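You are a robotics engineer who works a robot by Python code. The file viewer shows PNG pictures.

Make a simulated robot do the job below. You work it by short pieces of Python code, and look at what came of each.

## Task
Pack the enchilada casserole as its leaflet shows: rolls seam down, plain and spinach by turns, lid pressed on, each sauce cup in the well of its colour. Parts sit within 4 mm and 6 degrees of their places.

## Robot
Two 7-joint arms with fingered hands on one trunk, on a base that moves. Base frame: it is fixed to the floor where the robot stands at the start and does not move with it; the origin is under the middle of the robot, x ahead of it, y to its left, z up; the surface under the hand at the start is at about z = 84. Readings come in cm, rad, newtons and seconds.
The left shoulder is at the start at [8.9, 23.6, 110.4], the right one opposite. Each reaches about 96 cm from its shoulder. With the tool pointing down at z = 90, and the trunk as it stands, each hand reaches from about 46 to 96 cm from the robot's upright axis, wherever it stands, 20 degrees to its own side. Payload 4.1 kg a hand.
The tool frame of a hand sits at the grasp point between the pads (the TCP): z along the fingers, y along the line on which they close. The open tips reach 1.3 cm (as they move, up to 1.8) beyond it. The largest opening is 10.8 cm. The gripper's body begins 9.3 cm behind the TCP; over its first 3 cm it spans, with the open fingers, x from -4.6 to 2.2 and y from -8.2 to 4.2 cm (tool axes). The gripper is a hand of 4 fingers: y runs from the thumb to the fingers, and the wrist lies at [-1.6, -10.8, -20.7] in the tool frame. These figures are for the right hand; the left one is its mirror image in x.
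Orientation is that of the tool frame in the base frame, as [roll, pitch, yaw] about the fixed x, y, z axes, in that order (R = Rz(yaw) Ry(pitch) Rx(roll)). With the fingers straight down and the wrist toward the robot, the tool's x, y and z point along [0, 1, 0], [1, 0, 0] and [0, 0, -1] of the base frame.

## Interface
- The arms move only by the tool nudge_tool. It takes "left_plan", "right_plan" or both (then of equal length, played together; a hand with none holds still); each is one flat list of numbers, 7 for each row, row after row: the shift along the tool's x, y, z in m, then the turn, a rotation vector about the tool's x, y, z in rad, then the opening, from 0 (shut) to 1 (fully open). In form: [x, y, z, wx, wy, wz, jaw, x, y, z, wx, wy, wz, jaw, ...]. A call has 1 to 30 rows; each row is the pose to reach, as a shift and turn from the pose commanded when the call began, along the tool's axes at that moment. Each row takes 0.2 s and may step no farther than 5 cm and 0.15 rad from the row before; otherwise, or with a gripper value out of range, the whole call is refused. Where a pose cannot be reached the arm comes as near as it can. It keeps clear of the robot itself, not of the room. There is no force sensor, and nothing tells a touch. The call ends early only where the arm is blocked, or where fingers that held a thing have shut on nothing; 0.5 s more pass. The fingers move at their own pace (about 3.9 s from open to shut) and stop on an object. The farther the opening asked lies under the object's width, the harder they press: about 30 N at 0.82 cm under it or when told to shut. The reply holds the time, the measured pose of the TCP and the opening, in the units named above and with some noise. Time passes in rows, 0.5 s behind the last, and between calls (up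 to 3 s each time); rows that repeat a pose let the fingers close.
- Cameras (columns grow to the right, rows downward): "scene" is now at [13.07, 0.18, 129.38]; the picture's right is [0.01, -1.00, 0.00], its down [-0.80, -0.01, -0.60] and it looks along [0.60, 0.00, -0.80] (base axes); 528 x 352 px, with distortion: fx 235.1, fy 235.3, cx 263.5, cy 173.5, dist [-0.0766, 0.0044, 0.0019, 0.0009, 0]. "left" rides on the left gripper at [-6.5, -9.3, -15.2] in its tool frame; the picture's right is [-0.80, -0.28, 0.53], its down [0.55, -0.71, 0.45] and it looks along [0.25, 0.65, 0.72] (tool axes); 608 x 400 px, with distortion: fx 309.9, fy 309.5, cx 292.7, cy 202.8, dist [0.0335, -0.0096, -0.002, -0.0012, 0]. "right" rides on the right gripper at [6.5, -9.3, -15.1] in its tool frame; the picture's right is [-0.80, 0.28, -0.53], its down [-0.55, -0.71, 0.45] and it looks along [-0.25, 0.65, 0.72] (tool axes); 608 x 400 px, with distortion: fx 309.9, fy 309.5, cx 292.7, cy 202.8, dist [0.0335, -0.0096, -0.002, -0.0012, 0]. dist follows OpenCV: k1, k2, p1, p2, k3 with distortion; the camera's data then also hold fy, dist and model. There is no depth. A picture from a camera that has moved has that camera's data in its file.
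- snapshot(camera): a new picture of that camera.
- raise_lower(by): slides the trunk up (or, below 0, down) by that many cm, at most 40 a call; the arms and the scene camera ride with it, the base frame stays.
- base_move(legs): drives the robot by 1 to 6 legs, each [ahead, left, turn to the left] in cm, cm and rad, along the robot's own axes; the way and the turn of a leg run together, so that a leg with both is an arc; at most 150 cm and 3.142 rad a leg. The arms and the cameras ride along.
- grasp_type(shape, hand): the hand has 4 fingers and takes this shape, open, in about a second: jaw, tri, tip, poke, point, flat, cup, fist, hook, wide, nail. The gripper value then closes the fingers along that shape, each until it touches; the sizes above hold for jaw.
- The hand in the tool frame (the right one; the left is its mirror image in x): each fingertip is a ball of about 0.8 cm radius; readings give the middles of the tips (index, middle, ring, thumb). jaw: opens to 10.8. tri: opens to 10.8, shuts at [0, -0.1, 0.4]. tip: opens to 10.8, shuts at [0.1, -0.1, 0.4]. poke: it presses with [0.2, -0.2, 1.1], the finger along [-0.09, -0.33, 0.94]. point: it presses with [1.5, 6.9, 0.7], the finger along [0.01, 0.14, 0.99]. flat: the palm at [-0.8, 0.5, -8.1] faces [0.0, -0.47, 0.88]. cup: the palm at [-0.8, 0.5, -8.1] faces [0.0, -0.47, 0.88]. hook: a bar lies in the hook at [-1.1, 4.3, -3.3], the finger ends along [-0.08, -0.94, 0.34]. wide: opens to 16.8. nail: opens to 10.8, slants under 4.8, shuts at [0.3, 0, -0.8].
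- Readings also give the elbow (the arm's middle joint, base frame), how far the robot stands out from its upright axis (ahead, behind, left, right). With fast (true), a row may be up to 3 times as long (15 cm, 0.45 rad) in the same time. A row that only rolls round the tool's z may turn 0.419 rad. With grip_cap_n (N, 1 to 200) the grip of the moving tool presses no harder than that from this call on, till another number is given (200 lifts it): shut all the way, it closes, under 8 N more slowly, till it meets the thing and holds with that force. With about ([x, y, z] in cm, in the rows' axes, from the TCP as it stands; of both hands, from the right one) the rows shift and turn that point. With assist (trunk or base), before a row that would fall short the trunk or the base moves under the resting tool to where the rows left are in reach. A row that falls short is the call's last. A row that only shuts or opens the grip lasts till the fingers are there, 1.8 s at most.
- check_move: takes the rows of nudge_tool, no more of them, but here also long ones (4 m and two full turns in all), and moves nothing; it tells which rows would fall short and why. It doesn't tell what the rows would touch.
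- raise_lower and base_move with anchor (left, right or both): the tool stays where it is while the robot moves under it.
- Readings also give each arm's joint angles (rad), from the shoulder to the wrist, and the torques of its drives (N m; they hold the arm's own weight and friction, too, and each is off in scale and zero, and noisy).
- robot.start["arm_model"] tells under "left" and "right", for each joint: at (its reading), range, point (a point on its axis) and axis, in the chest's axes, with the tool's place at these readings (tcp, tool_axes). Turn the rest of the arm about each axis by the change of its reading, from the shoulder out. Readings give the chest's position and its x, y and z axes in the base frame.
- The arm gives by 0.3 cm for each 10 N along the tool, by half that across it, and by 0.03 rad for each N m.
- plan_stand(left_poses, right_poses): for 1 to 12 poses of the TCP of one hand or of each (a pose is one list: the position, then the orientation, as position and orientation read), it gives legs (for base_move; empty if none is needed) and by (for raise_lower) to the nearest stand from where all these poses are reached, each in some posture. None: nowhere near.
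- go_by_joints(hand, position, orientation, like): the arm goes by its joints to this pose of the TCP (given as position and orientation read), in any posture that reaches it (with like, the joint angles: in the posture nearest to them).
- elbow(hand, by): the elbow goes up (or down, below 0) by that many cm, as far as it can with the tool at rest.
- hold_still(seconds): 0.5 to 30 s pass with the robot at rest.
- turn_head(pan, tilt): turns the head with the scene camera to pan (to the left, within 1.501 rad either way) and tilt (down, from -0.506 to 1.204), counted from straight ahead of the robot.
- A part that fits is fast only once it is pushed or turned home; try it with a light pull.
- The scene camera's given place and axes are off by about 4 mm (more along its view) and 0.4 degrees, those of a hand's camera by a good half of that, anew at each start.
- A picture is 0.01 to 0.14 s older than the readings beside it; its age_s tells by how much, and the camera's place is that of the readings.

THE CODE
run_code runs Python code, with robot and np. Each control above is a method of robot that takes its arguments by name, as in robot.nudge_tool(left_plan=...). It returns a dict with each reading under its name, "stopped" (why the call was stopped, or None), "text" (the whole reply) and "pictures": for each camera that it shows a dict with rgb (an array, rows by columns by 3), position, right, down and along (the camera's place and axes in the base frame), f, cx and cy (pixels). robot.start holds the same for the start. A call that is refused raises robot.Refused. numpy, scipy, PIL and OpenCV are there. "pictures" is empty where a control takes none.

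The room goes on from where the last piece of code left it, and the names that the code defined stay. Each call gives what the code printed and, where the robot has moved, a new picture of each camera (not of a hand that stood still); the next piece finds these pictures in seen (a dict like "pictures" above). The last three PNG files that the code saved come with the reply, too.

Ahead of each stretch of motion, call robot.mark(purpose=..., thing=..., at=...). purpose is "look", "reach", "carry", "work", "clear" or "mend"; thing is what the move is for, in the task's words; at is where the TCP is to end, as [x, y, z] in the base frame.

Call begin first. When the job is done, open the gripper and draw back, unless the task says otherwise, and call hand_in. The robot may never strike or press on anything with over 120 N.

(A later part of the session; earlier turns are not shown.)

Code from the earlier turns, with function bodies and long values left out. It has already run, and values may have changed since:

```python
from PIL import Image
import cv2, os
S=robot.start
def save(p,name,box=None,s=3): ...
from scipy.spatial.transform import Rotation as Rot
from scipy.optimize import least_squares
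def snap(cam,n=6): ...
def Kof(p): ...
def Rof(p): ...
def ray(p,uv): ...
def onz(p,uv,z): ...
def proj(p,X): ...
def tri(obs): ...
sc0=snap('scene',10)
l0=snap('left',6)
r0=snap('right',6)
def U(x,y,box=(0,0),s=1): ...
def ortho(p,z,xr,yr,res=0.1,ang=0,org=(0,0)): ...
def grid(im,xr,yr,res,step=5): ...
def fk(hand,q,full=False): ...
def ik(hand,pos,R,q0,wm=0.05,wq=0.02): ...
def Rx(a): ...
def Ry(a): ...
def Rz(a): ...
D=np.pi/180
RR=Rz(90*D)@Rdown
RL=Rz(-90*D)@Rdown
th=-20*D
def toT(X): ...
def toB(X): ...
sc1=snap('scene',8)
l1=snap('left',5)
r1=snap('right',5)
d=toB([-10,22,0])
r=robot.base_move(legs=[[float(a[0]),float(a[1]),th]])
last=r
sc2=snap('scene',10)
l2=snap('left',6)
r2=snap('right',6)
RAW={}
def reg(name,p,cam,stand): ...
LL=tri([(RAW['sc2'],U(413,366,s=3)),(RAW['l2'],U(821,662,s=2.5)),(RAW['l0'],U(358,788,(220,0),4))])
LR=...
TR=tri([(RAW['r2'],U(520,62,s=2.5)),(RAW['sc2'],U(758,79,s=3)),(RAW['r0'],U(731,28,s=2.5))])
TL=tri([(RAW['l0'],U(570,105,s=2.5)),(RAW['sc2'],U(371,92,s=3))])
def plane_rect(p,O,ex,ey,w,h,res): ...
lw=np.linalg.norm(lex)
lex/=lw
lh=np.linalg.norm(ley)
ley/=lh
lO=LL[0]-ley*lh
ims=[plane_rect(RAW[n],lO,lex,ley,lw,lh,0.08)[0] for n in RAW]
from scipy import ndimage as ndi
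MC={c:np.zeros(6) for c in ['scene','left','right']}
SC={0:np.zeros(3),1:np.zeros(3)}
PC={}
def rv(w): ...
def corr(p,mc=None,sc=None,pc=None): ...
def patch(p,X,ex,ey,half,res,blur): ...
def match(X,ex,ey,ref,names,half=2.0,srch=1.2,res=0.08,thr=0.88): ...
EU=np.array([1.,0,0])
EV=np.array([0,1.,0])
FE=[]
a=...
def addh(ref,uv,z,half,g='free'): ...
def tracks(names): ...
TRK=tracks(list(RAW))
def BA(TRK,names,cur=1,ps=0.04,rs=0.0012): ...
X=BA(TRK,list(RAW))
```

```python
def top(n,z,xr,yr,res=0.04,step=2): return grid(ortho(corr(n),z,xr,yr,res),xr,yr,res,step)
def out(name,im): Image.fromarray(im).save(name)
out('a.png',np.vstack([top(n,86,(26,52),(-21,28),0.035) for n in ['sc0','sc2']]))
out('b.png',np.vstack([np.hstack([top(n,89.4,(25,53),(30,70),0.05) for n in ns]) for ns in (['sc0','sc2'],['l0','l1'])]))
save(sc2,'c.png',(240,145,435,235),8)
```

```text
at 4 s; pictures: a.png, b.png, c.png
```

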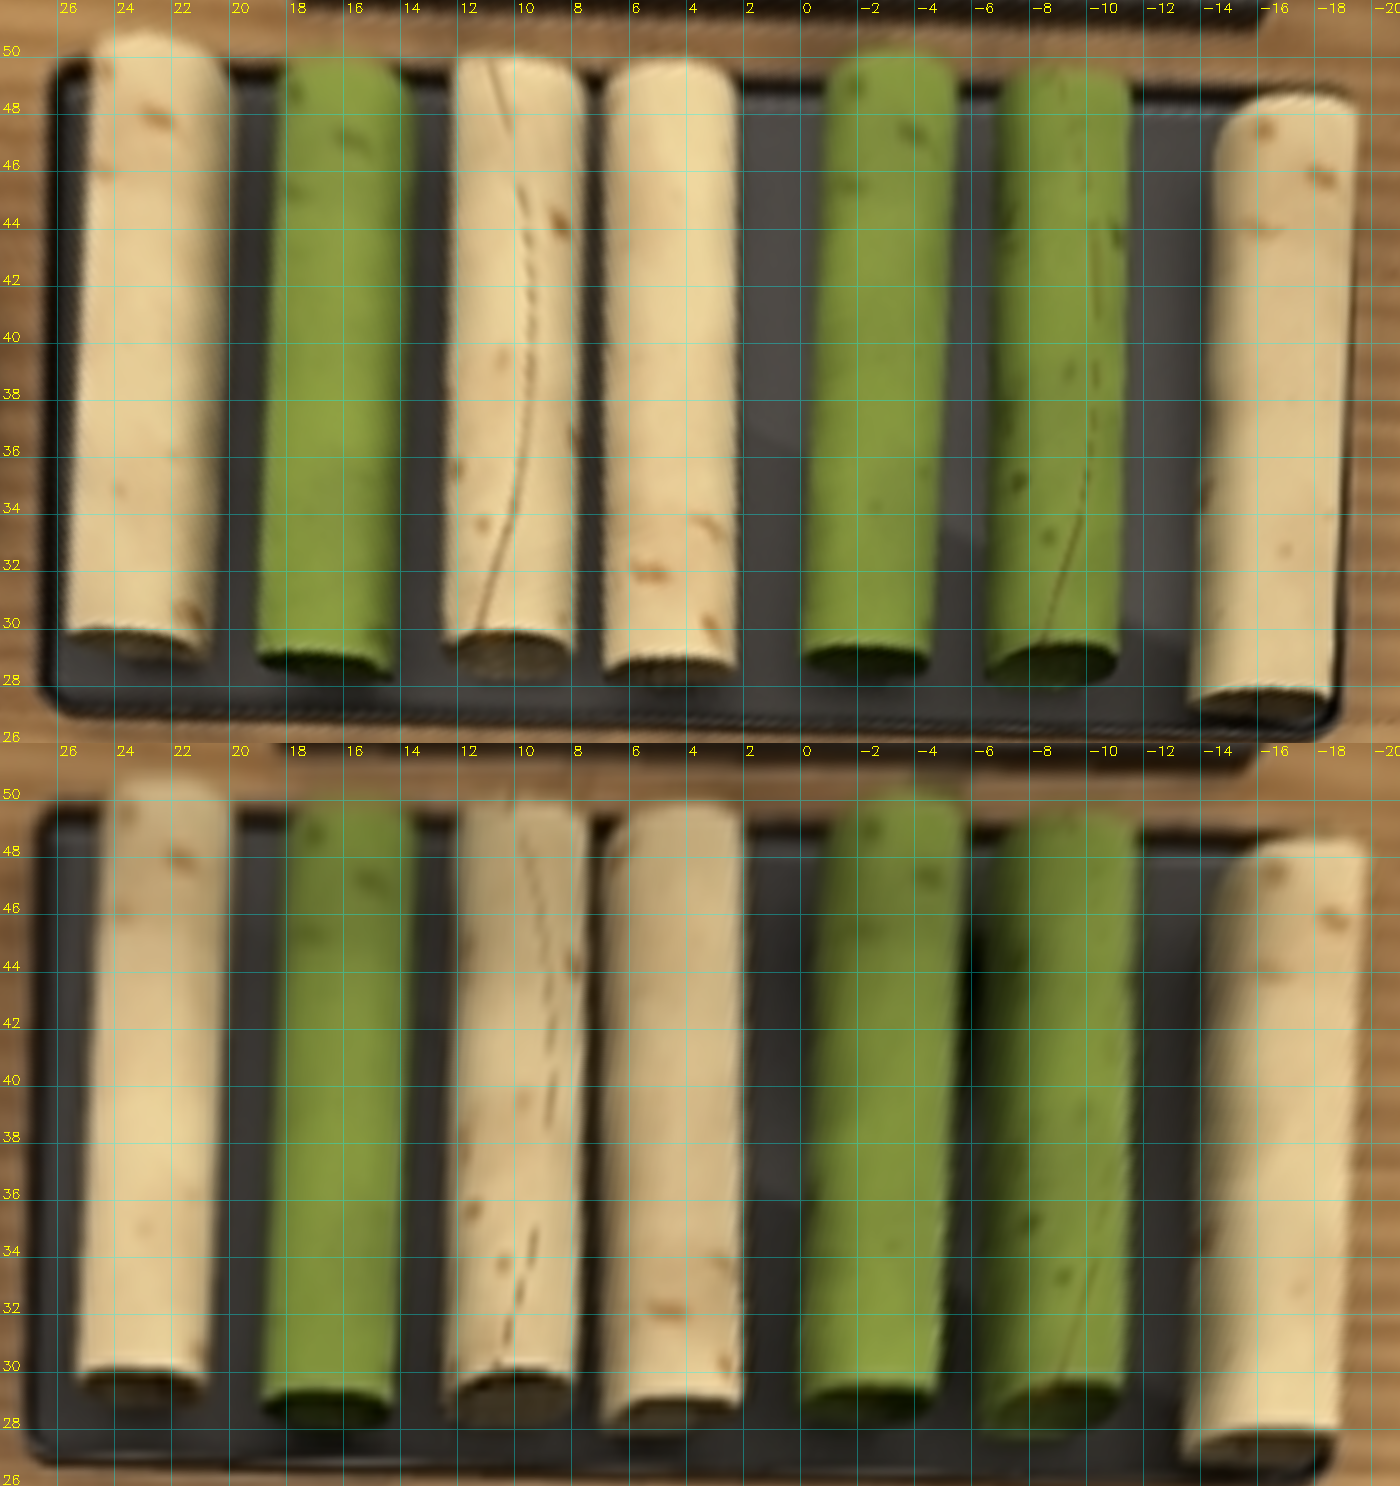

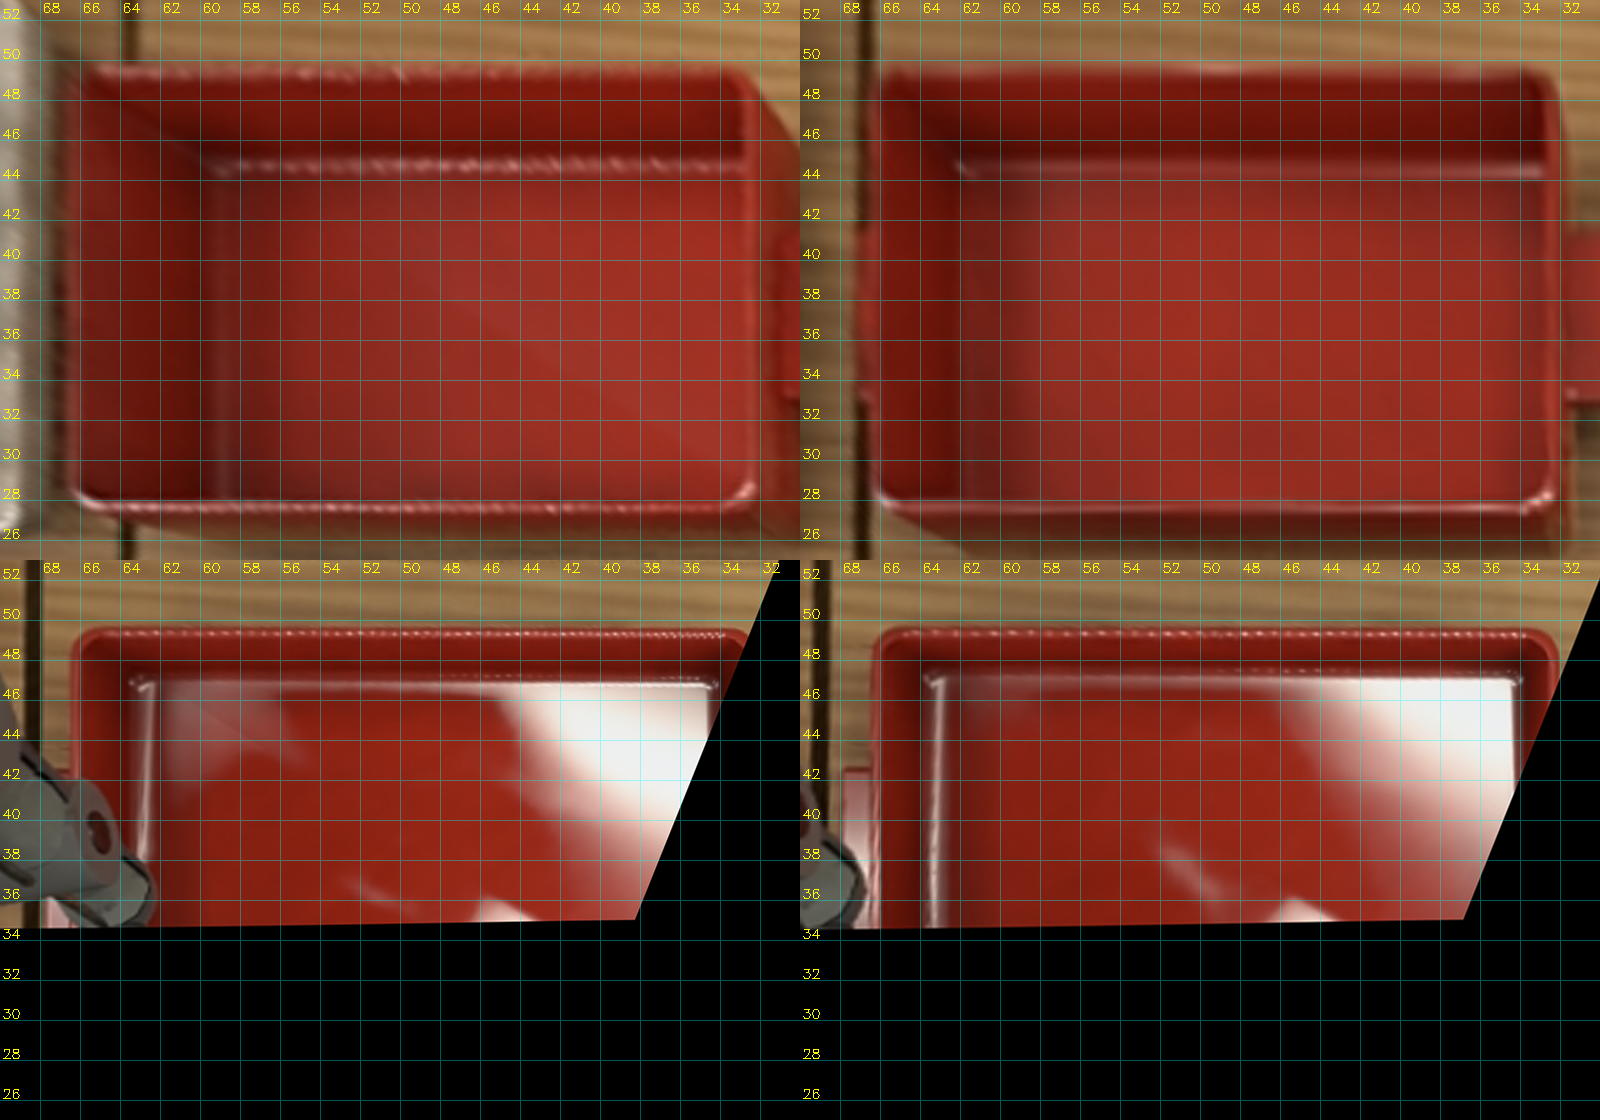

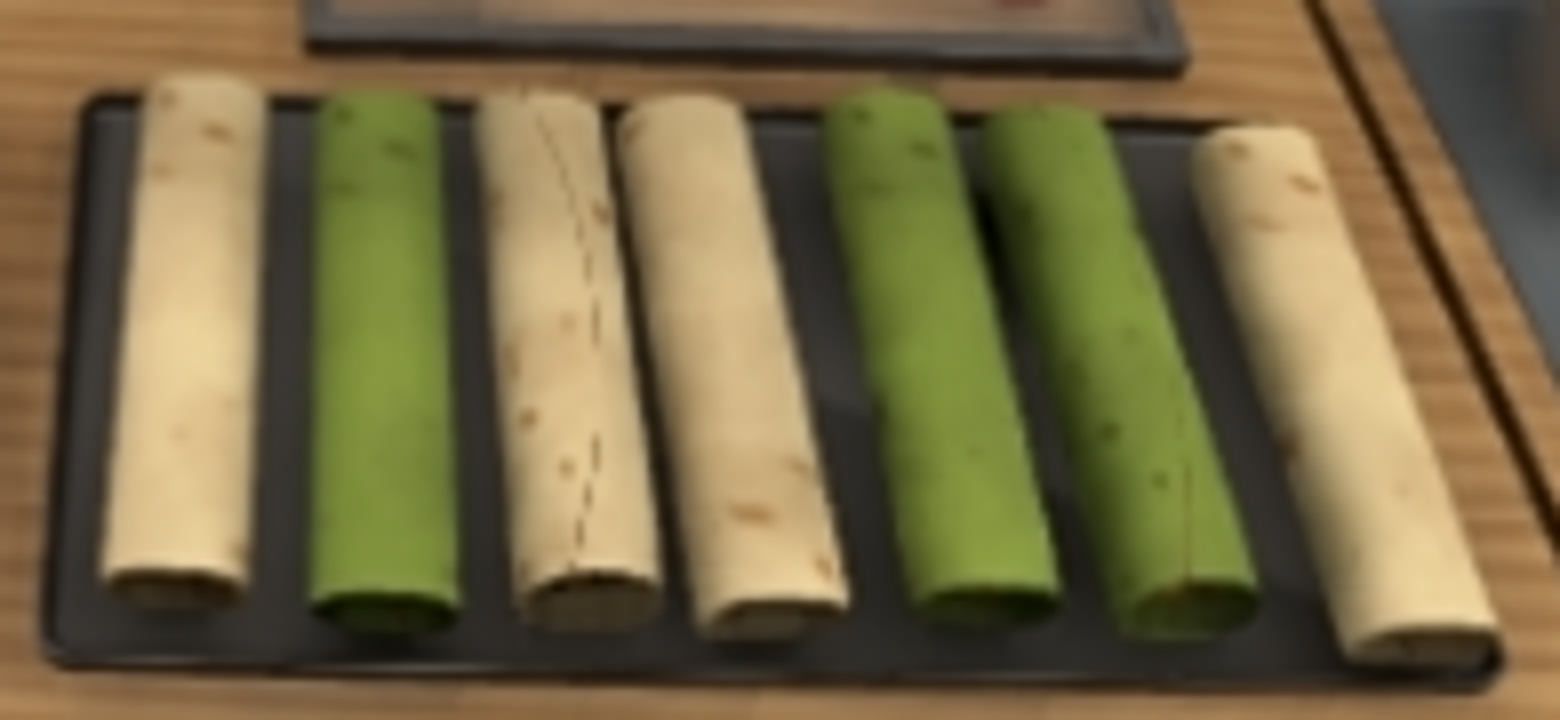

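```python
from scipy.interpolate import PchipInterpolator, CubicHermiteSpline
from scipy.spatial.transform import Slerp
def meas(r,h): return toT(r[h+'_position']), Rz(-th)@Rot.from_euler('xyz',r[h+'_orientation']).as_matrix()
CMD={}
def sync(r,h,gap=None):
    p,R=meas(r,h); CMD[h]=[p,R,(CMD[h][2] if h in CMD else 10.8) if gap is None else gap]
sync(last,'left');sync(last,'right')
def smooth(t,Y,tt):
    Y=np.array(Y,float); d=PchipInterpolator(t,Y).derivative()(t); d[0]*=0.35; d[-1]*=0.15
    return CubicHermiteSpline(t,Y,d)(tt)
def path(h,wps,start=None):
    """wps: (pos,R,gap,rows); None keeps the value"""
    W=[list(CMD[h] if start is None else start)]; t=[0]
    for p,R,g,n in wps:
        W.append([W[-1][0] if p is None else np.array(p,float),W[-1][1] if R is None else R,W[-1][2] if g is None else g]); t.append(t[-1]+n)
    tt=np.arange(1,t[-1]+1)
    Ps=smooth(t,[w[0] for w in W],tt); G=np.interp(tt,t,[w[2] for w in W])
    s=np.cumsum([0]+[1e-6+Rot.from_matrix(a[1].T@b[1]).magnitude() for a,b in zip(W,W[1:])])
    Rs=Slerp(s,Rot.from_matrix([w[1] for w in W]))(np.clip(smooth(t,s,tt),0,s[-1])).as_matrix()
    return [[p,R,g] for p,R,g in zip(Ps,Rs,G)]
def rows(h,pa):
    p0,R0,_=CMD[h]; o=[]
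    for p,R,g in pa: o+=list(R0.T@(p-p0)/100)+list(Rot.from_matrix(R0.T@R).as_rotvec())+[float(np.clip(g/10.8,0,1))]
    return [float(v) for v in o]
def steps(h,pa):
    a=[CMD[h]]+pa
    return len(pa),round(max(np.linalg.norm(x[0]-y[0]) for x,y in zip(a,a[1:])),2),round(max(Rot.from_matrix(x[1].T@y[1]).magnitude() for x,y in zip(a,a[1:])),3)
def tips(r,h):
    p,R=meas(r,h); return p+np.array(r[h+'_fingertips'])@R.T
def show(r,hs=('left','right')):
    print('t',r['time_s'],'stopped',r['stopped'],'chest',toT(r['chest position']))
    for h in hs:
        p,R=meas(r,h)
        print(h,'p',p,'err',p-CMD[h][0],'rot err',Rot.from_matrix(R@CMD[h][1].T).as_rotvec()/D,'gap',r[h+'_finger_gap'],'elbow',toT(r[h+'_elbow']))
        print('   q',np.array(r[h+'_joint angles']),'tips',r[h+'_fingertips'])
LOG=[]
def run(quiet=False,cap=None,**pas):
    global last
    kw={h+'_plan':rows(h,pa) for h,pa in pas.items()}
    if cap: kw['grip_cap_n']=cap
    r=robot.nudge_tool(**kw); last=r; LOG.append(r)
    for h,pa in pas.items(): CMD[h]=list(pa[-1])
    if not quiet or r['stopped']: show(r,list(pas))
    if r['stopped']: print(r['text'][:600]); raise RuntimeError('stopped')
    extra=r['text'].split('time_s')[0]
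    if extra.strip(): print('NOTE',extra)
    return r
def check(**pas):
    for h,pa in pas.items(): print(h,steps(h,pa))
    print(robot.check_move(**{h+'_plan':rows(h,pa) for h,pa in pas.items()})['text'])
STAND=1; CNT={'scene':3,'left':3,'right':3}
def shot(cam,n=5):
    nm={'scene':'sc','left':'l','right':'r'}[cam]+str(CNT[cam]); CNT[cam]+=1
    reg(nm,snap(cam,n),cam,STAND); RAW[nm]['state']=last; print('shot',nm); return nm
CH=toT(last['chest position'])
pa=path('left',[((39,22.85,97),Rz(-2.7*D)@RL,5.8,16)]); check(left=pa)
for tgt in [(38,-3,108),(38,-2,114)]:
  qg,e,m=ik('right',np.array(tgt)-CH,RR,np.array([0.9,1.2,-0.8,2.1,1.5,-1.2,-0.4])); print(qg,e,m)
  q0=np.array(last['right_joint angles'])
  for s in np.linspace(0,1,9):
    p,R,pts=fk('right',q0+(qg-q0)*s,True); print(round(s,2),p+CH,'wrist',pts[5]+CH,'elbow',pts[3]+CH)
check(right=path('right',[((38,-3,108),RR,6,16),((36,10,86.5),RR,6,10)]))
```

```text
left (16, np.float64(3.88), 0.139)
every row is in reach
left fingertips at the last pose, as now bent (base frame): [[41.2, 2.8, 96.7], [42.9, 2.0, 96.7], [44.6, 1.3, 97.1], [47.4, 13.4, 96.9]]
[ 0.8   1.31 -0.34  2.21  2.06 -1.4  -0.49] 4.358441628086336e-05 0.3075299793950208
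0.0 [ 56.83   9.57 118.03] wrist [ 45.84   7.98 138.64] elbow [ 31.36 -20.54 129.67]
0.12 [ 48.36  20.45 122.99] wrist [ 43.33   4.9  139.75] elbow [ 30.35 -22.94 127.19]
0.25 [ 42.56  23.78 135.99] wrist [ 41.95   0.91 140.96] elbow [ 28.99 -25.24 124.91]
0.38 [ 44.38  18.54 148.98] wrist [ 41.65  -3.48 141.5 ] elbow [ 27.31 -27.41 122.86]
0.5 [ 52.81   8.91 153.47] wrist [ 42.06  -7.64 140.89] elbow [ 25.37 -29.43 121.09]
0.62 [ 61.47   0.8  146.3 ] wrist [ 42.62 -11.01 139.  ] elbow [ 23.2  -31.3  119.62]
0.75 [ 63.06  -2.59 131.3 ] wrist [ 42.73 -13.19 136.02] elbow [ 20.86 -32.99 118.48]
0.88 [ 54.3   -2.53 116.3 ] wrist [ 41.84 -14.08 132.4 ] elbow [ 18.4  -34.51 117.68]
1.0 [ 38.  -3. 108.] wrist [ 39.61 -13.83 128.69] elbow [ 15.89 -35.84 117.22]
[ 1.    1.37 -0.43  2.16  2.18 -1.41 -0.46] 4.030083705597678e-05 0.3541190658145754
0.0 [ 56.83   9.57 118.03] wrist [ 45.84   7.98 138.64] elbow [ 31.36 -20.54 129.67]
0.12 [ 48.26  20.5  124.06] wrist [ 43.1    4.93 140.76] elbow [ 30.21 -22.89 128.05]
0.25 [ 42.21  23.88 137.99] wrist [ 41.52   1.01 142.9 ] elbow [ 28.82 -25.13 126.59]
0.38 [ 43.7   18.71 151.88] wrist [ 41.09  -3.29 144.31] elbow [ 27.21 -27.23 125.31]
0.5 [ 51.94   9.27 157.28] wrist [ 41.46  -7.33 144.52] elbow [ 25.41 -29.19 124.23]
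0.62 [ 60.69   1.49 150.98] wrist [ 42.09 -10.53 143.38] elbow [ 23.44 -31.   123.37]
0.75 [ 62.54  -1.56 136.67] wrist [ 42.33 -12.53 141.07] elbow [ 21.36 -32.64 122.74]
0.88 [ 54.07  -1.35 122.1 ] wrist [ 41.63 -13.23 137.99] elbow [ 19.19 -34.1  122.37]
1.0 [ 38.  -2. 114.] wrist [ 39.61 -12.83 134.69] elbow [ 16.96 -35.37 122.25]
right (26, np.float64(3.42), 0.135)
right hand would fall short: row 7, 8, 9, 10, 11, 12, 13, 14, 15, 16, 17, 18, 19, 20, 21, 22, 23, 24, 25, 26 (row 7: joint 7 at its end (1 is at the shoulder); short by 0.7 cm and 0.052 rad; another posture of the arm reaches the last pose; with assist the robot looks for a place from which the rows are in reach)
right fingertips at the last pose, as now bent (base frame): [[38.3, 2.9, 86.3], [40.1, 2.4, 86.3], [41.8, 1.8, 86.7], [35.6, -9.1, 86.5]]
at 4 s; pictures: scene
```

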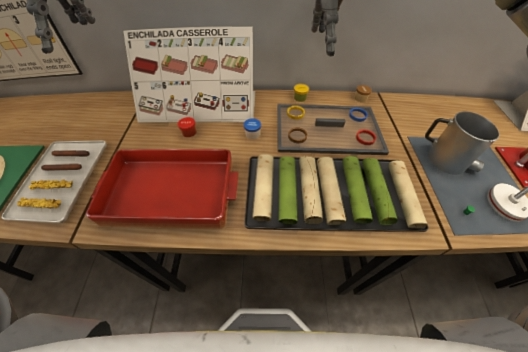

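```python
def eul(R): return [float(v) for v in Rot.from_matrix(Rz(th)@R).as_euler('xyz')]
def B(p): return [float(v) for v in toB(p)]
tgt=np.array([38,-3,108.])
qg,e,m=ik('right',tgt-CH,RR,np.array([0.9,1.2,-0.8,2.1,1.5,-1.2,-0.4]))
robot.mark(purpose='reach',thing='rolls on the tray',at=B(tgt))
try:
    r=robot.go_by_joints(hand='right',position=B(tgt),orientation=eul(RR),like=[float(v) for v in qg]); last=r
    print(r['text']); CMD['right']=[tgt,RR,10.8]; show(r)
except robot.Refused as e: print('refused',e)
```

```text
time_s: 9.5
left_position: [64.1, 38.24, 124.13]
left_orientation: [-3.14, -0.001, 1.222]
left_finger_gap: 10.78
left_shape: jaw
left_fingertips: [[-0.86, 6.17, 0.39], [0.97, 6.16, 0.4], [2.83, 6.18, 0.01], [0.66, -6.15, 0.18]]
left_joint angles: [1.11, 1.422, -0.389, 2.126, 1.449, -1.698, 0.916]
left_joint torques: [12.77, 8.43, 7.77, -1.92, -1.3, 0.44, -0.17]
left_elbow: [42.56, 69.36, 125.1]
right_position: [34.61, -15.85, 107.97]
right_orientation: [3.139, -0.004, 2.789]
right_finger_gap: 10.79
right_shape: jaw
right_fingertips: [[0.82, 6.1, 0.38], [-0.99, 6.12, 0.36], [-2.83, 6.21, 0.02], [-0.71, -6.07, 0.19]]
right_joint angles: [0.789, 1.312, -0.318, 2.215, 2.059, -1.407, -0.482]
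right_joint torques: [15.11, 11.25, 10.6, 0.41, -0.53, 0.95, 0.11]
right_elbow: [2.32, -39.17, 117.34]
trunk travel left (down, up): [-69.9, 24.1]
robot x, y, heading: [-1.94, 24.26, -0.351]
stands out: [65.3, 28.9, 65.4, 66.0]
chest position: [-1.41, 24.06, 119.19]
chest axes: [[0.9396, -0.3424, -0.0035], [0.3424, 0.9396, -0.0001], [0.0033, -0.0011, 1.0]]
head pan, tilt: [0.009, 0.918]
t 9.5 stopped None chest [ -9.55  22.13 119.19]
left p [ 47.16  57.86 124.13] err [ 0.12 -0.21  0.05] rot err [0.11 0.   0.  ] gap 10.78 elbow [ 16.27  79.73 125.1 ]
   q [ 1.11  1.42 -0.39  2.13  1.45 -1.7   0.92] tips [[-0.86, 6.17, 0.39], [0.97, 6.16, 0.4], [2.83, 6.18, 0.01], [0.66, -6.15, 0.18]]
right p [ 37.94  -3.06 107.97] err [-0.06 -0.06 -0.03] rot err [ 0.15  0.23 -0.2 ] gap 10.79 elbow [ 15.58 -36.01 117.34]
   q [ 0.79  1.31 -0.32  2.21  2.06 -1.41 -0.48] tips [[0.82, 6.1, 0.38], [-0.99, 6.12, 0.36], [-2.83, 6.21, 0.02], [-0.71, -6.07, 0.19]]
at 10 s; pictures: scene, right
```

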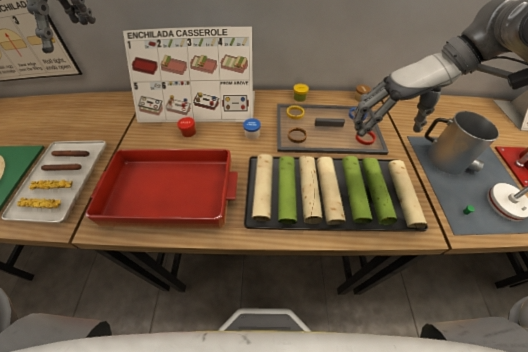

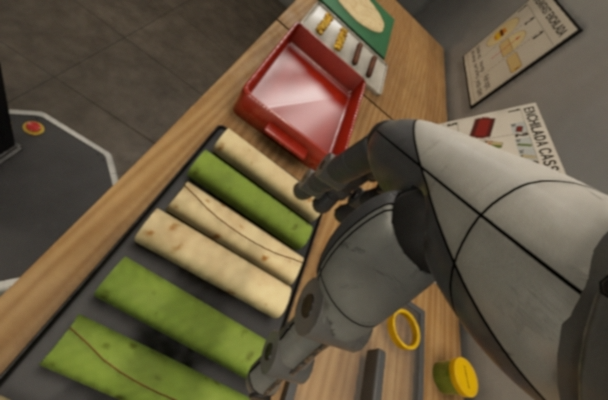

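```python
shot('right'); 
CMD['left'][0]=(CMD['left'][0]+meas(last,'left')[0])/2
tgt=(39.1,22.85,95)
robot.mark(purpose='reach',thing='plain roll',at=B((39.1,22.85,86.4)))
run(left=path('left',[(tgt,Rz(-2.7*D)@RL,5.4,16)]))
a=shot('scene');b=shot('left');c=shot('right')
save(RAW[a],'a.png',(130,40,330,240),6); save(RAW[b],'b.png',s=2.5); save(RAW[c],'c.png',(100,0,400,250),5)
```

```text
shot r3
t 13.8 stopped None chest [ -9.56  22.01 119.21]
left p [39.04 22.99 95.16] err [-0.06  0.14  0.16] rot err [0.21 0.16 0.01] gap 5.42 elbow [ 29.11  64.27 105.89]
   q [ 0.94  0.72 -0.83  2.22  1.4  -1.3  -0.11] tips [[-0.91, 3.43, 0.42], [1.02, 3.51, 0.37], [2.75, 3.59, 0.0], [0.32, -3.44, 0.3]]
shot sc3
shot l3
shot r4
at 14 s; pictures: scene, left, a.png, b.png, c.png
```

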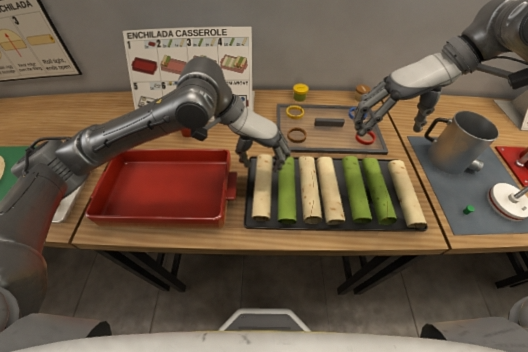

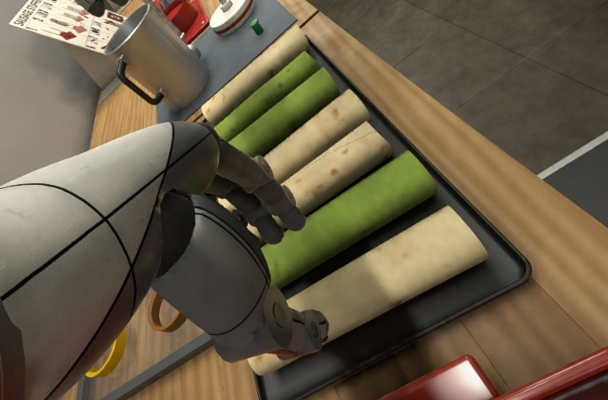

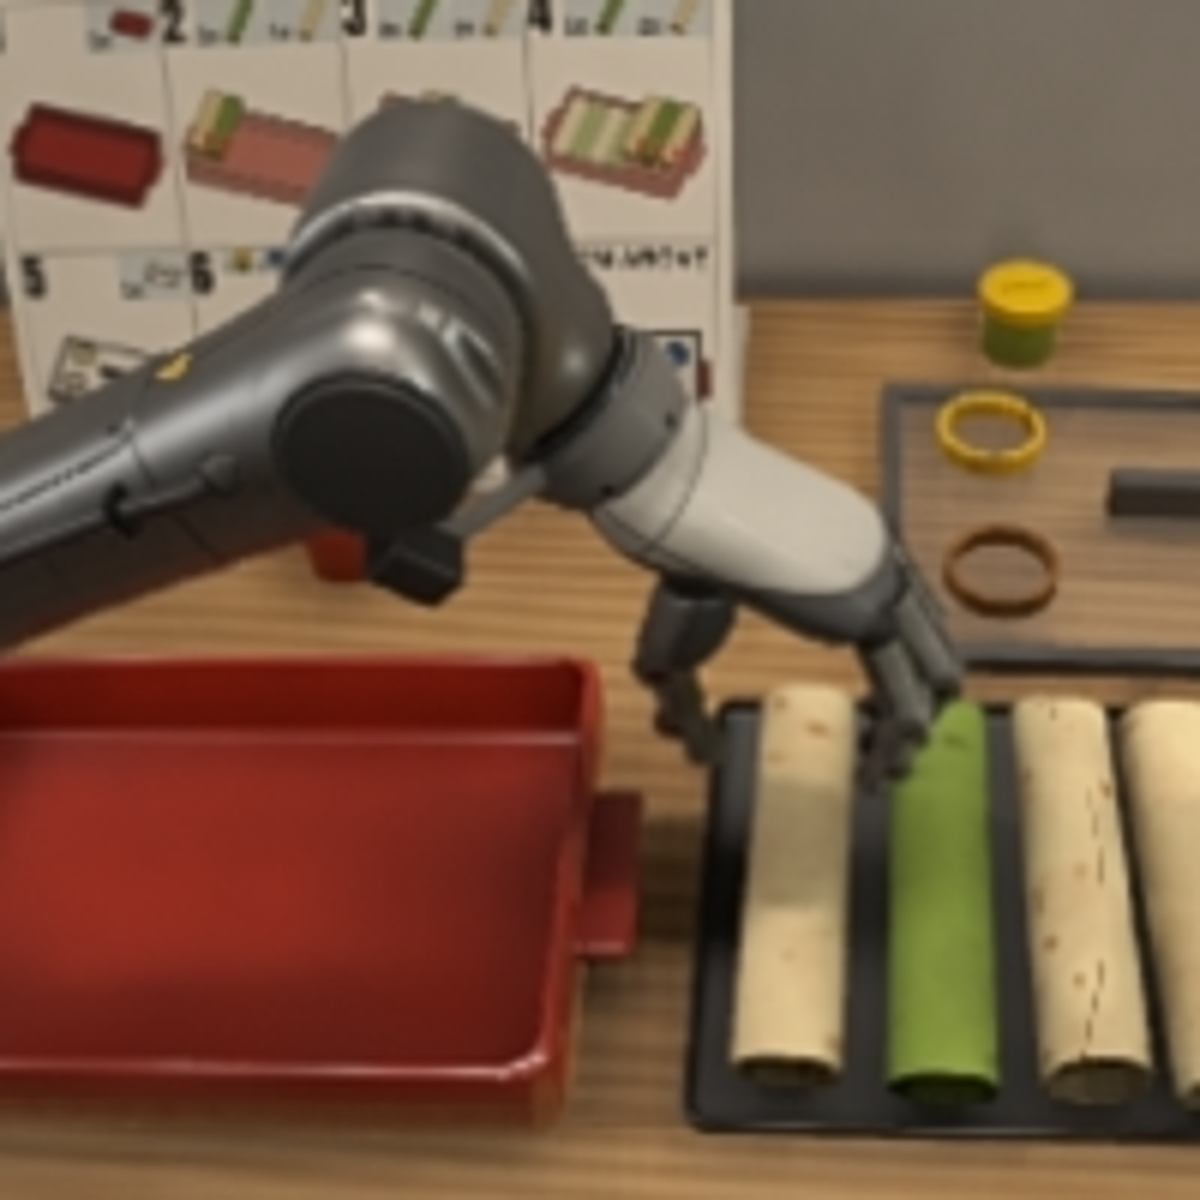

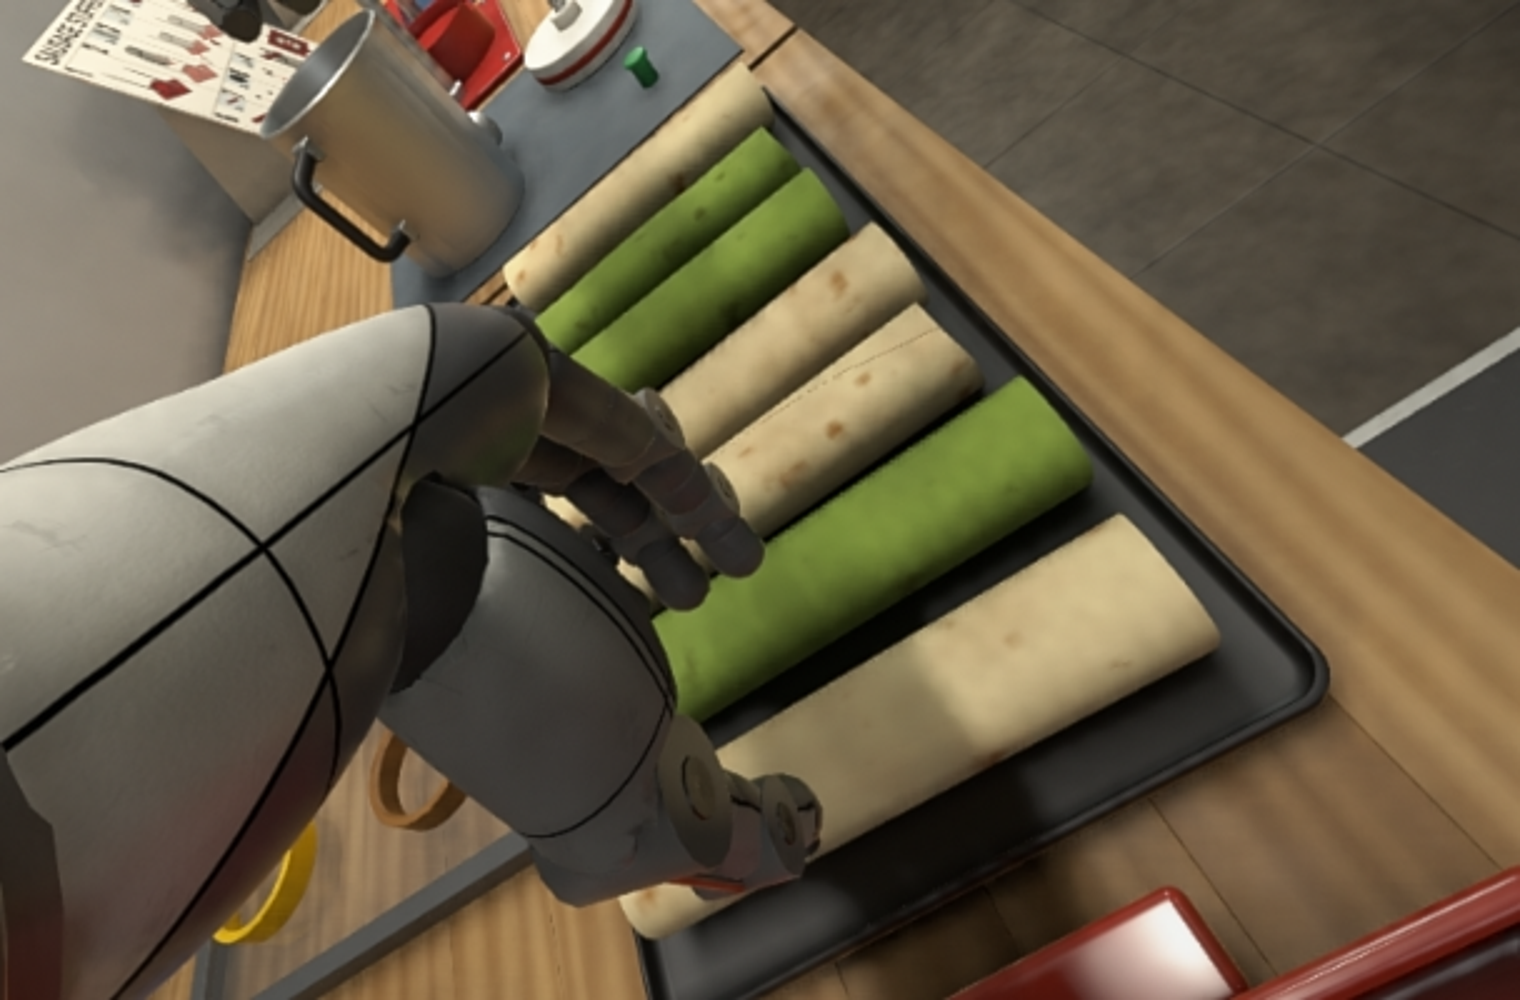

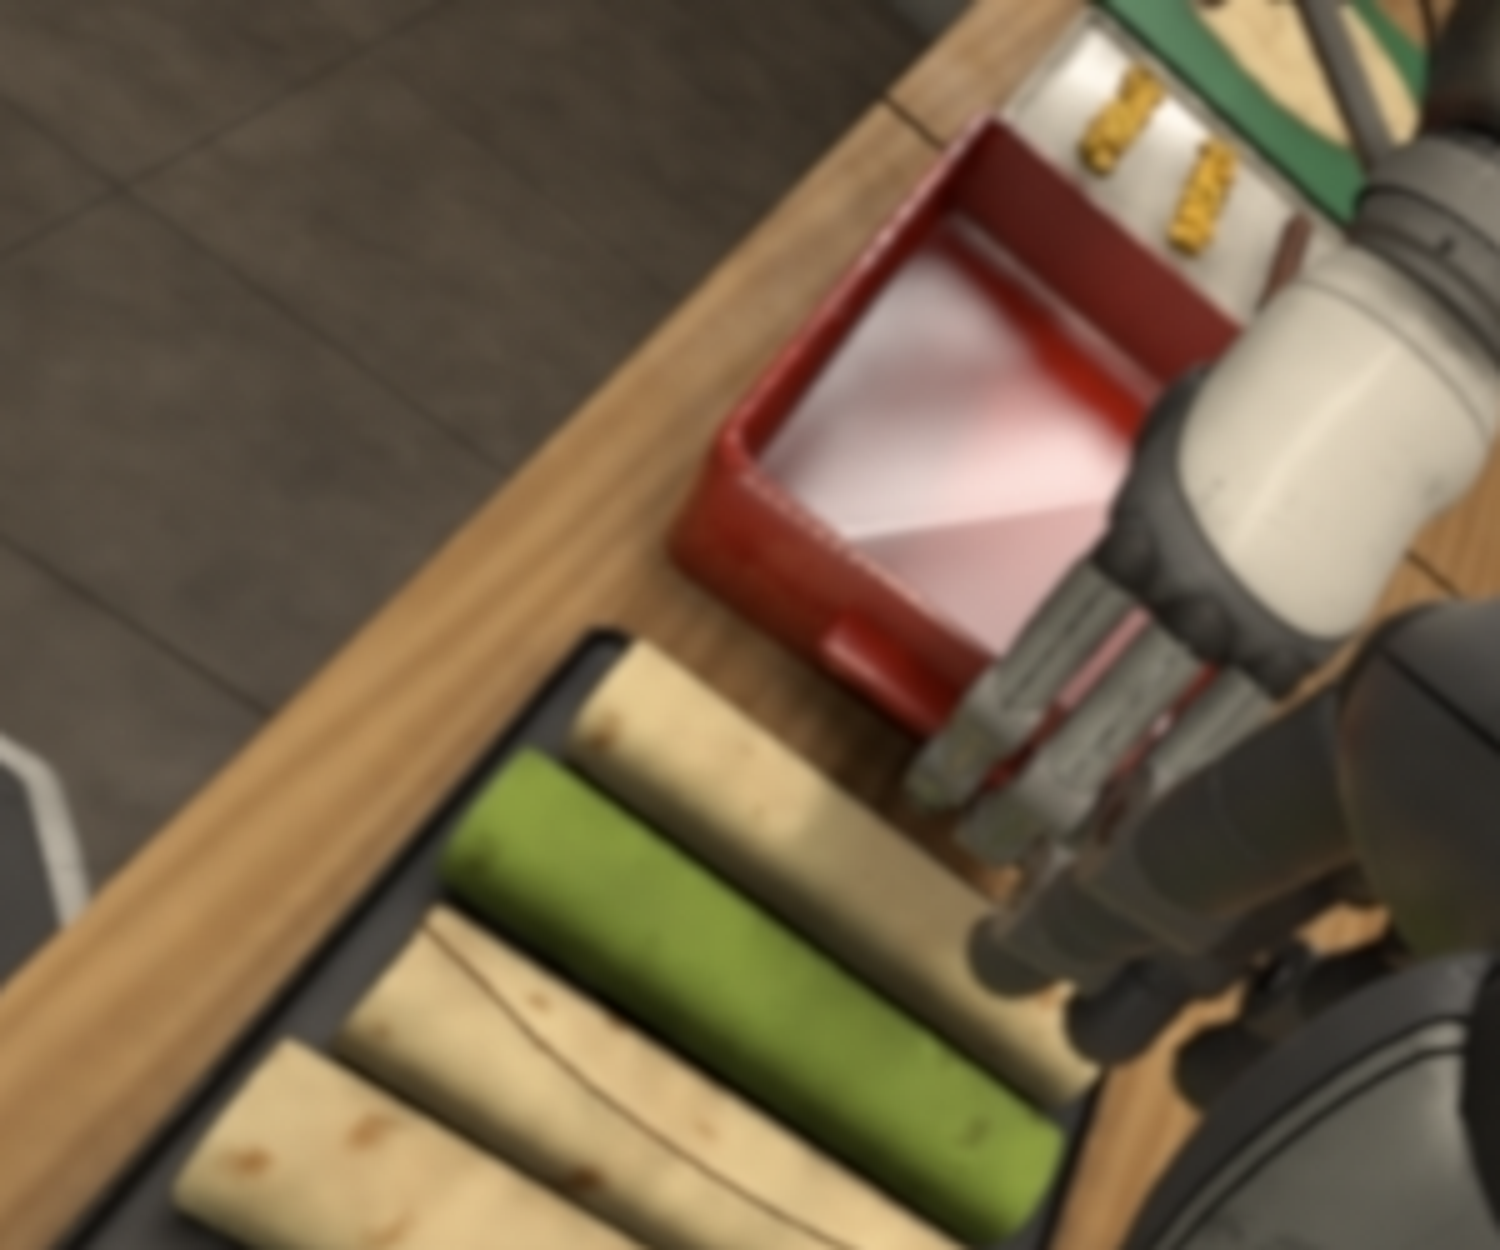

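```python
FE2=[]
def addf(ref,uv,z,half): FE.append((onz(corr(ref),uv,z),EU,EV,ref,half,'free'))
for uv,z,hf in [((1310,680),84.8,1.6),((838,280),87.3,1.2),((863,380),87.3,1.04),((795,32),84.1,2.0),((640,57),86.3,2.0),((1170,890),88,1.2)]: addf('l3',U(*uv,s=2.5),z,hf)
for uv,z,hf in [((740,455),87.3,1.2),((812,482),87.3,1.2),((1060,552),87.3,1.2),((1255,623),87.3,1.2),((1105,745),87.3,1.2),((921,680),87.1,1.04)]: addf('sc0',U(*uv,s=3),z,hf)
for uv,z,hf in [((152,461),85.6,2),((262,461),85.6,2),((130,502),85.6,2),((240,500),85.6,2),((210,552),85.6,2),((175,608),85.6,2)]: addf('sc2',U(*uv,s=3),z,hf)
TRK=tracks(list(RAW)); print(len(TRK),{n:sum(n in o for g,o in TRK) for n in RAW})
X=BA(TRK,list(RAW),ps=0.06,rs=0.0015)
for (g,o),x in zip(TRK,X):
    if g!='leaf': print(x,list(o))
for n in PC: print(n,PC[n][:3],PC[n][3:]/D)
```

```text
122 {'sc0': 100, 'sc1': 119, 'sc2': 116, 'l0': 65, 'l1': 91, 'l2': 96, 'r0': 25, 'r1': 41, 'r2': 25, 'r3': 21, 'sc3': 63, 'l3': 3, 'r4': 18}
scene [-0.24  0.25 -0.01] [-0.07  0.22  0.44] +- [0.11 0.16 0.17] [0.09 0.1  0.09]
left [ 0.02 -0.2  -0.15] [0.18 0.08 0.18] +- [0.12 0.12 0.16] [0.12 0.12 0.09]
right [-0.05  0.16 -0.11] [-0.18 -0.12  0.04] +- [0.11 0.11 0.14] [0.1  0.08 0.09]
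{0: array([ 0.01, -0.05, -0.02]), 1: array([0., 0., 0.])}
{'sc0': 0.07, 'sc1': 0.06, 'sc2': 0.06, 'l0': 0.05, 'l1': 0.04, 'l2': 0.05, 'r0': 0.08, 'r1': 0.08, 'r2': 0.07, 'r3': 0.04, 'sc3': 0.06, 'l3': 0.19, 'r4': 0.07}
[62.3  48.33 88.6 ] ['l0', 'l1', 'l2']
[82.62  8.11 88.42] ['sc0', 'sc1', 'sc2', 'r0', 'r1', 'r2', 'sc3']
[76.76 16.96 84.71] ['sc0', 'sc1', 'sc2', 'l2', 'r0', 'r1', 'r2', 'r3', 'sc3', 'r4']
[ 70.74 -11.24  85.96] ['sc0', 'sc1', 'sc2']
[ 53.49 -16.99  84.39] ['sc0', 'sc1', 'sc2', 'sc3']
[ 75.94 -17.57  85.13] ['sc0', 'sc1', 'sc2']
[39.97 80.82 85.44] ['sc0', 'sc1', 'sc2']
[27.97 27.05 84.55] ['sc0', 'sc1', 'sc2', 'sc3', 'l3']
[22.87 71.96 83.9 ] ['sc0', 'sc1', 'sc2', 'r3', 'sc3', 'r4']
[28.56 77.24 84.94] ['sc0', 'sc1', 'sc2', 'sc3']
[ 31.52 -33.16  85.96] ['sc0', 'sc1', 'sc2', 'sc3']
[ 61.01 -27.4   84.03] ['sc0', 'sc1', 'sc2', 'sc3']
[31.17  5.81 87.6 ] ['sc0', 'sc1', 'sc2', 'sc3', 'l3']
[ 44.56 -16.78  87.54] ['sc0', 'sc1', 'sc3']
[27.84 26.55 84.58] ['sc0', 'sc1', 'sc2', 'sc3', 'l3']
[46.17 21.59 87.85] ['sc0', 'sc1', 'sc2', 'sc3']
[45.63 15.38 87.73] ['sc0', 'sc1', 'sc2', 'r3', 'r4']
[ 44.3  -17.41  87.52] ['sc0', 'sc1', 'sc2', 'sc3']
[31.97 -8.09 87.81] ['sc0', 'sc1', 'sc2', 'sc3']
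[32.62  3.55 87.29] ['sc0', 'sc1', 'sc2', 'r3', 'sc3', 'r4']
[52.2  80.17 85.06] ['sc0', 'sc1', 'sc2']
[46.66 79.92 85.14] ['sc0', 'sc1', 'sc2', 'r3']
[40.13 79.96 85.25] ['sc0', 'sc1', 'sc2']
sc0 [-0.01  0.02 -0.  ] [ 0.01 -0.02 -0.02]
sc1 [-0.    0.   -0.01] [-0.   -0.02 -0.02]
sc2 [-0.01 -0.01  0.01] [-0.    0.03  0.03]
l0 [ 0.03 -0.03  0.03] [0.02 0.01 0.04]
l1 [ 0.02  0.01 -0.03] [-0.02  0.02  0.01]
l2 [-0.03  0.03  0.  ] [0.01 0.01 0.03]
r0 [ 0.   -0.03 -0.02] [ 0.02  0.   -0.02]
r1 [-0.03 -0.01  0.03] [-0.03 -0.01  0.04]
r2 [ 0.03  0.   -0.05] [ 0.03 -0.01 -0.02]
r3 [-0.01  0.03  0.  ] [-0.04  0.06 -0.01]
sc3 [ 0.01 -0.01  0.  ] [-0.01  0.02  0.03]
l3 [-0.01 -0.03 -0.01] [ 0.01 -0.02 -0.05]
r4 [0.   0.01 0.03] [-0.01 -0.05  0.  ]
at 14 s; pictures: none, as the robot has not moved
```

```python
def handmask(p):
    H,W=p['rgb'].shape[:2]; m=np.zeros((H,W),np.uint8)
    if p['cam']=='scene': return m>0
    h=p['cam']; st=p.get('state',S); tp=proj(corr(p['name']),tips(st,h)) if 'state' in p else None
    body=np.array([(0,180),(165,115),(215,118),(275,155),(285,290),(290,340),(235,370),(150,300),(50,400),(0,400)],float)
    if h=='right': body[:,0]=585.4-body[:,0]; body[[0,-1],0]=608
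    cv2.fillPoly(m,[body.astype(np.int32)],1)
    if tp is not None:
        fx=lambda x:x if h=='left' else 585-x
        for t in tp[:3]: cv2.line(m,(fx(230),165),tuple(t.astype(int)),1,40)
        cv2.line(m,(fx(260),315),tuple(tp[3].astype(int)),1,56)
    return m>0
def edges(p,uv,nrm,w):
    s=np.arange(-w,w+.01,0.25); q=uv[:,None]+nrm[:,None]*s[None,:,None]
    if 'sm' not in RAW[p['name']]: RAW[p['name']]['sm']=[ndi.spline_filter(ndi.gaussian_filter(p['rgb'][...,c].astype(float),0.6)) for c in range(3)]
    I=np.stack([ndi.map_coordinates(c,[q[...,1],q[...,0]],order=3,prefilter=False,mode='nearest') for c in RAW[p['name']]['sm']],-1)
    g=np.linalg.norm(np.gradient(I,axis=1),axis=2)*4; k=g[:,1:-1].argmax(1)+1; i=np.arange(len(k))
    a,b,c=g[i,k-1],g[i,k],g[i,k+1]; ok=(b>=a)&(b>=c)
    return s[k]+0.25*np.clip(0.5*(a-c)/(a-2*b+c-1e-9),-1,1),b*ok
SH=dict(a=2.25,b=1.5,n=2.3,L=20.0)
def rollpts(c,R,sh,m=48):
    t=np.linspace(0,2*np.pi,m,endpoint=False); e=2/sh['n']
    y=sh['a']*np.sign(np.cos(t))*abs(np.cos(t))**e; z=sh['b']*np.sign(np.sin(t))*abs(np.sin(t))**e
    return np.r_[np.c_[0*t-sh['L']/2,y,z],np.c_[0*t+sh['L']/2,y,z]]@R.T+c
def hullobs(p,V,w,occ=None,gmin=10,sp=3.0):
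    uv=proj(p,V)
    if (uv<-5000).any(): return None
    hi=cv2.convexHull(uv.astype(np.float32),returnPoints=False).ravel(); I=[];J=[];T=[]; acc=0
    for i,j in zip(hi,np.roll(hi,-1)):
        l=np.linalg.norm(uv[i]-uv[j]); 
        while acc<l: I.append(i);J.append(j);T.append(acc/l); acc+=sp
        acc-=l
    I,J,T=np.array(I),np.array(J),np.array(T)[:,None]
    q=proj(p,V[I]*(1-T)+V[J]*T); d=proj(p,V[I]*(.99-T)+V[J]*(T+.01))-q; d/=np.linalg.norm(d,axis=1)[:,None]+1e-12; n=np.c_[d[:,1],-d[:,0]]
    H,W=p['rgb'].shape[:2]; ok=(q[:,0]>3)&(q[:,0]<W-4)&(q[:,1]>3)&(q[:,1]<H-4)
    if occ is not None: ok&=~occ[np.clip(q[:,1].round().astype(int),0,H-1),np.clip(q[:,0].round().astype(int),0,W-1)]
    s,g=edges(p,q,n,w); ok&=g>gmin
    return I[ok],J[ok],T[ok],(q+n*s[:,None])[ok],n[ok]
def hullres(p,V,o):
    I,J,T,q,n=o
    return ((proj(p,V[I]*(1-T)+V[J]*T)-q)*n).sum(1) if len(I) else np.zeros(0)
def fit_hulls(model,x0,names,ws=(4,2.5,1.5,1.5),prior=None,extra={},gmin=10):
    x=np.array(x0,float); Ps={n:corr(n) for n in names}; HM={n:handmask(Ps[n])|extra.get(n,False) for n in names}
    for w in ws:
        Vs=model(x); O=[]
        for n,p in Ps.items():
            occ=HM[n].astype(np.uint8)
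            for k in np.argsort([np.linalg.norm(V.mean(0)-p['position']) for V in Vs]):
                o=hullobs(p,Vs[k],w if p['cam']!='scene' else max(1.25,w/2),occ>0,gmin)
                if o is None: continue
                O.append((p,k,o)); hl=cv2.convexHull(proj(p,Vs[k]).round().astype(np.int32)); cv2.fillPoly(occ,[hl],1); cv2.polylines(occ,[hl],True,1,3)
        def f(y):
            Vs=model(y); r=np.concatenate([hullres(p,Vs[k],o) for p,k,o in O])
            r=np.sign(r)*np.sqrt(np.log1p((r/0.5)**2))*0.5
            return np.r_[r,(y-x0)*(0.05 if prior is None else prior)]
        x=least_squares(f,x).x
    Vs=model(x); print({n:(round(float(np.median(abs(np.concatenate([hullres(p,Vs[k],o) for p,k,o in O if p['name']==n]+[[0]])))),2)) for n in names})
    return x
def overlay(n,Vs,s=2.5,box=None,pts=None,lines=None):
    p=corr(n); H,W=p['rgb'].shape[:2]; box=box or (0,0,W,H)
    im=np.array(Image.fromarray(p['rgb']).crop(box).resize((int((box[2]-box[0])*s),int((box[3]-box[1])*s)),Image.BICUBIC))
    tf=lambda X:((proj(p,X)-box[:2]+.5)*s-.5)
    for V in Vs:
        uv=tf(V)
        if (uv<-5000).any(): continue
        hi=cv2.convexHull(uv.astype(np.float32),returnPoints=False).ravel()
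        Q=np.concatenate([np.linspace(V[i],V[j],8) for i,j in zip(hi,np.roll(hi,-1))])
        cv2.polylines(im,[(tf(Q)*8).round().astype(np.int32)],True,(0,255,255),1,cv2.LINE_AA,3)
    for Q in lines or []:
        uv=tf(Q); uv=uv[uv[:,0]>-5000]; cv2.polylines(im,[(uv*8).round().astype(np.int32)],False,(255,255,0),1,cv2.LINE_AA,3)
    if pts is not None:
        for X,q in zip(pts,tf(pts)): cv2.circle(im,tuple(q.round().astype(int)),max(1,int(s*p['f']*0.8/max(1,(X-p['position'])@p['along']))),(255,0,255),1)
    return im
def mroll(x):
    sh=dict(a=x[0],b=x[1],n=x[2],L=x[3])
    return [rollpts(np.array([x[5+3*i],x[6+3*i],x[4]]),Rz(x[7+3*i]*D),sh) for i in range(7)]
x0=[2.25,1.5,2.3,20,85.9, 39.5,22.85,-2.7, 38.8,16.35,-2.3, 39,10.05,-1.1, 38.6,4.55,0, 39,-2.75,-2.8, 38.7,-9.05,-1.4, 37.6,-16.5,-2.7]
xr_=fit_hulls(mroll,x0,['l3','r3','sc0','sc2']); print(xr_[:5]); print(xr_[5:].reshape(7,3))
out('a.png',overlay('l3',mroll(xr_),4,(200,0,560,400),pts=tips(last,'left'))); out('b.png',overlay('r3',mroll(xr_),4,(20,100,360,400),pts=tips(last,'right'))); out('c.png',overlay('sc0',mroll(xr_),6,(180,130,440,310)))
```

```text
{'l3': 0.33, 'r3': 0.18, 'sc0': 0.18, 'sc2': 0.21}
[ 2.26  2.26  2.06 19.3  86.22]
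[[ 38.95  22.63  -2.87]
 [ 38.02  16.2   -2.65]
 [ 38.7   10.03  -1.49]
 [ 38.31   4.62  -0.35]
 [ 38.26  -2.63  -2.87]
 [ 38.46  -8.88  -1.04]
 [ 36.87 -16.35  -2.73]]
at 14 s; pictures: a.png, b.png, c.png
```

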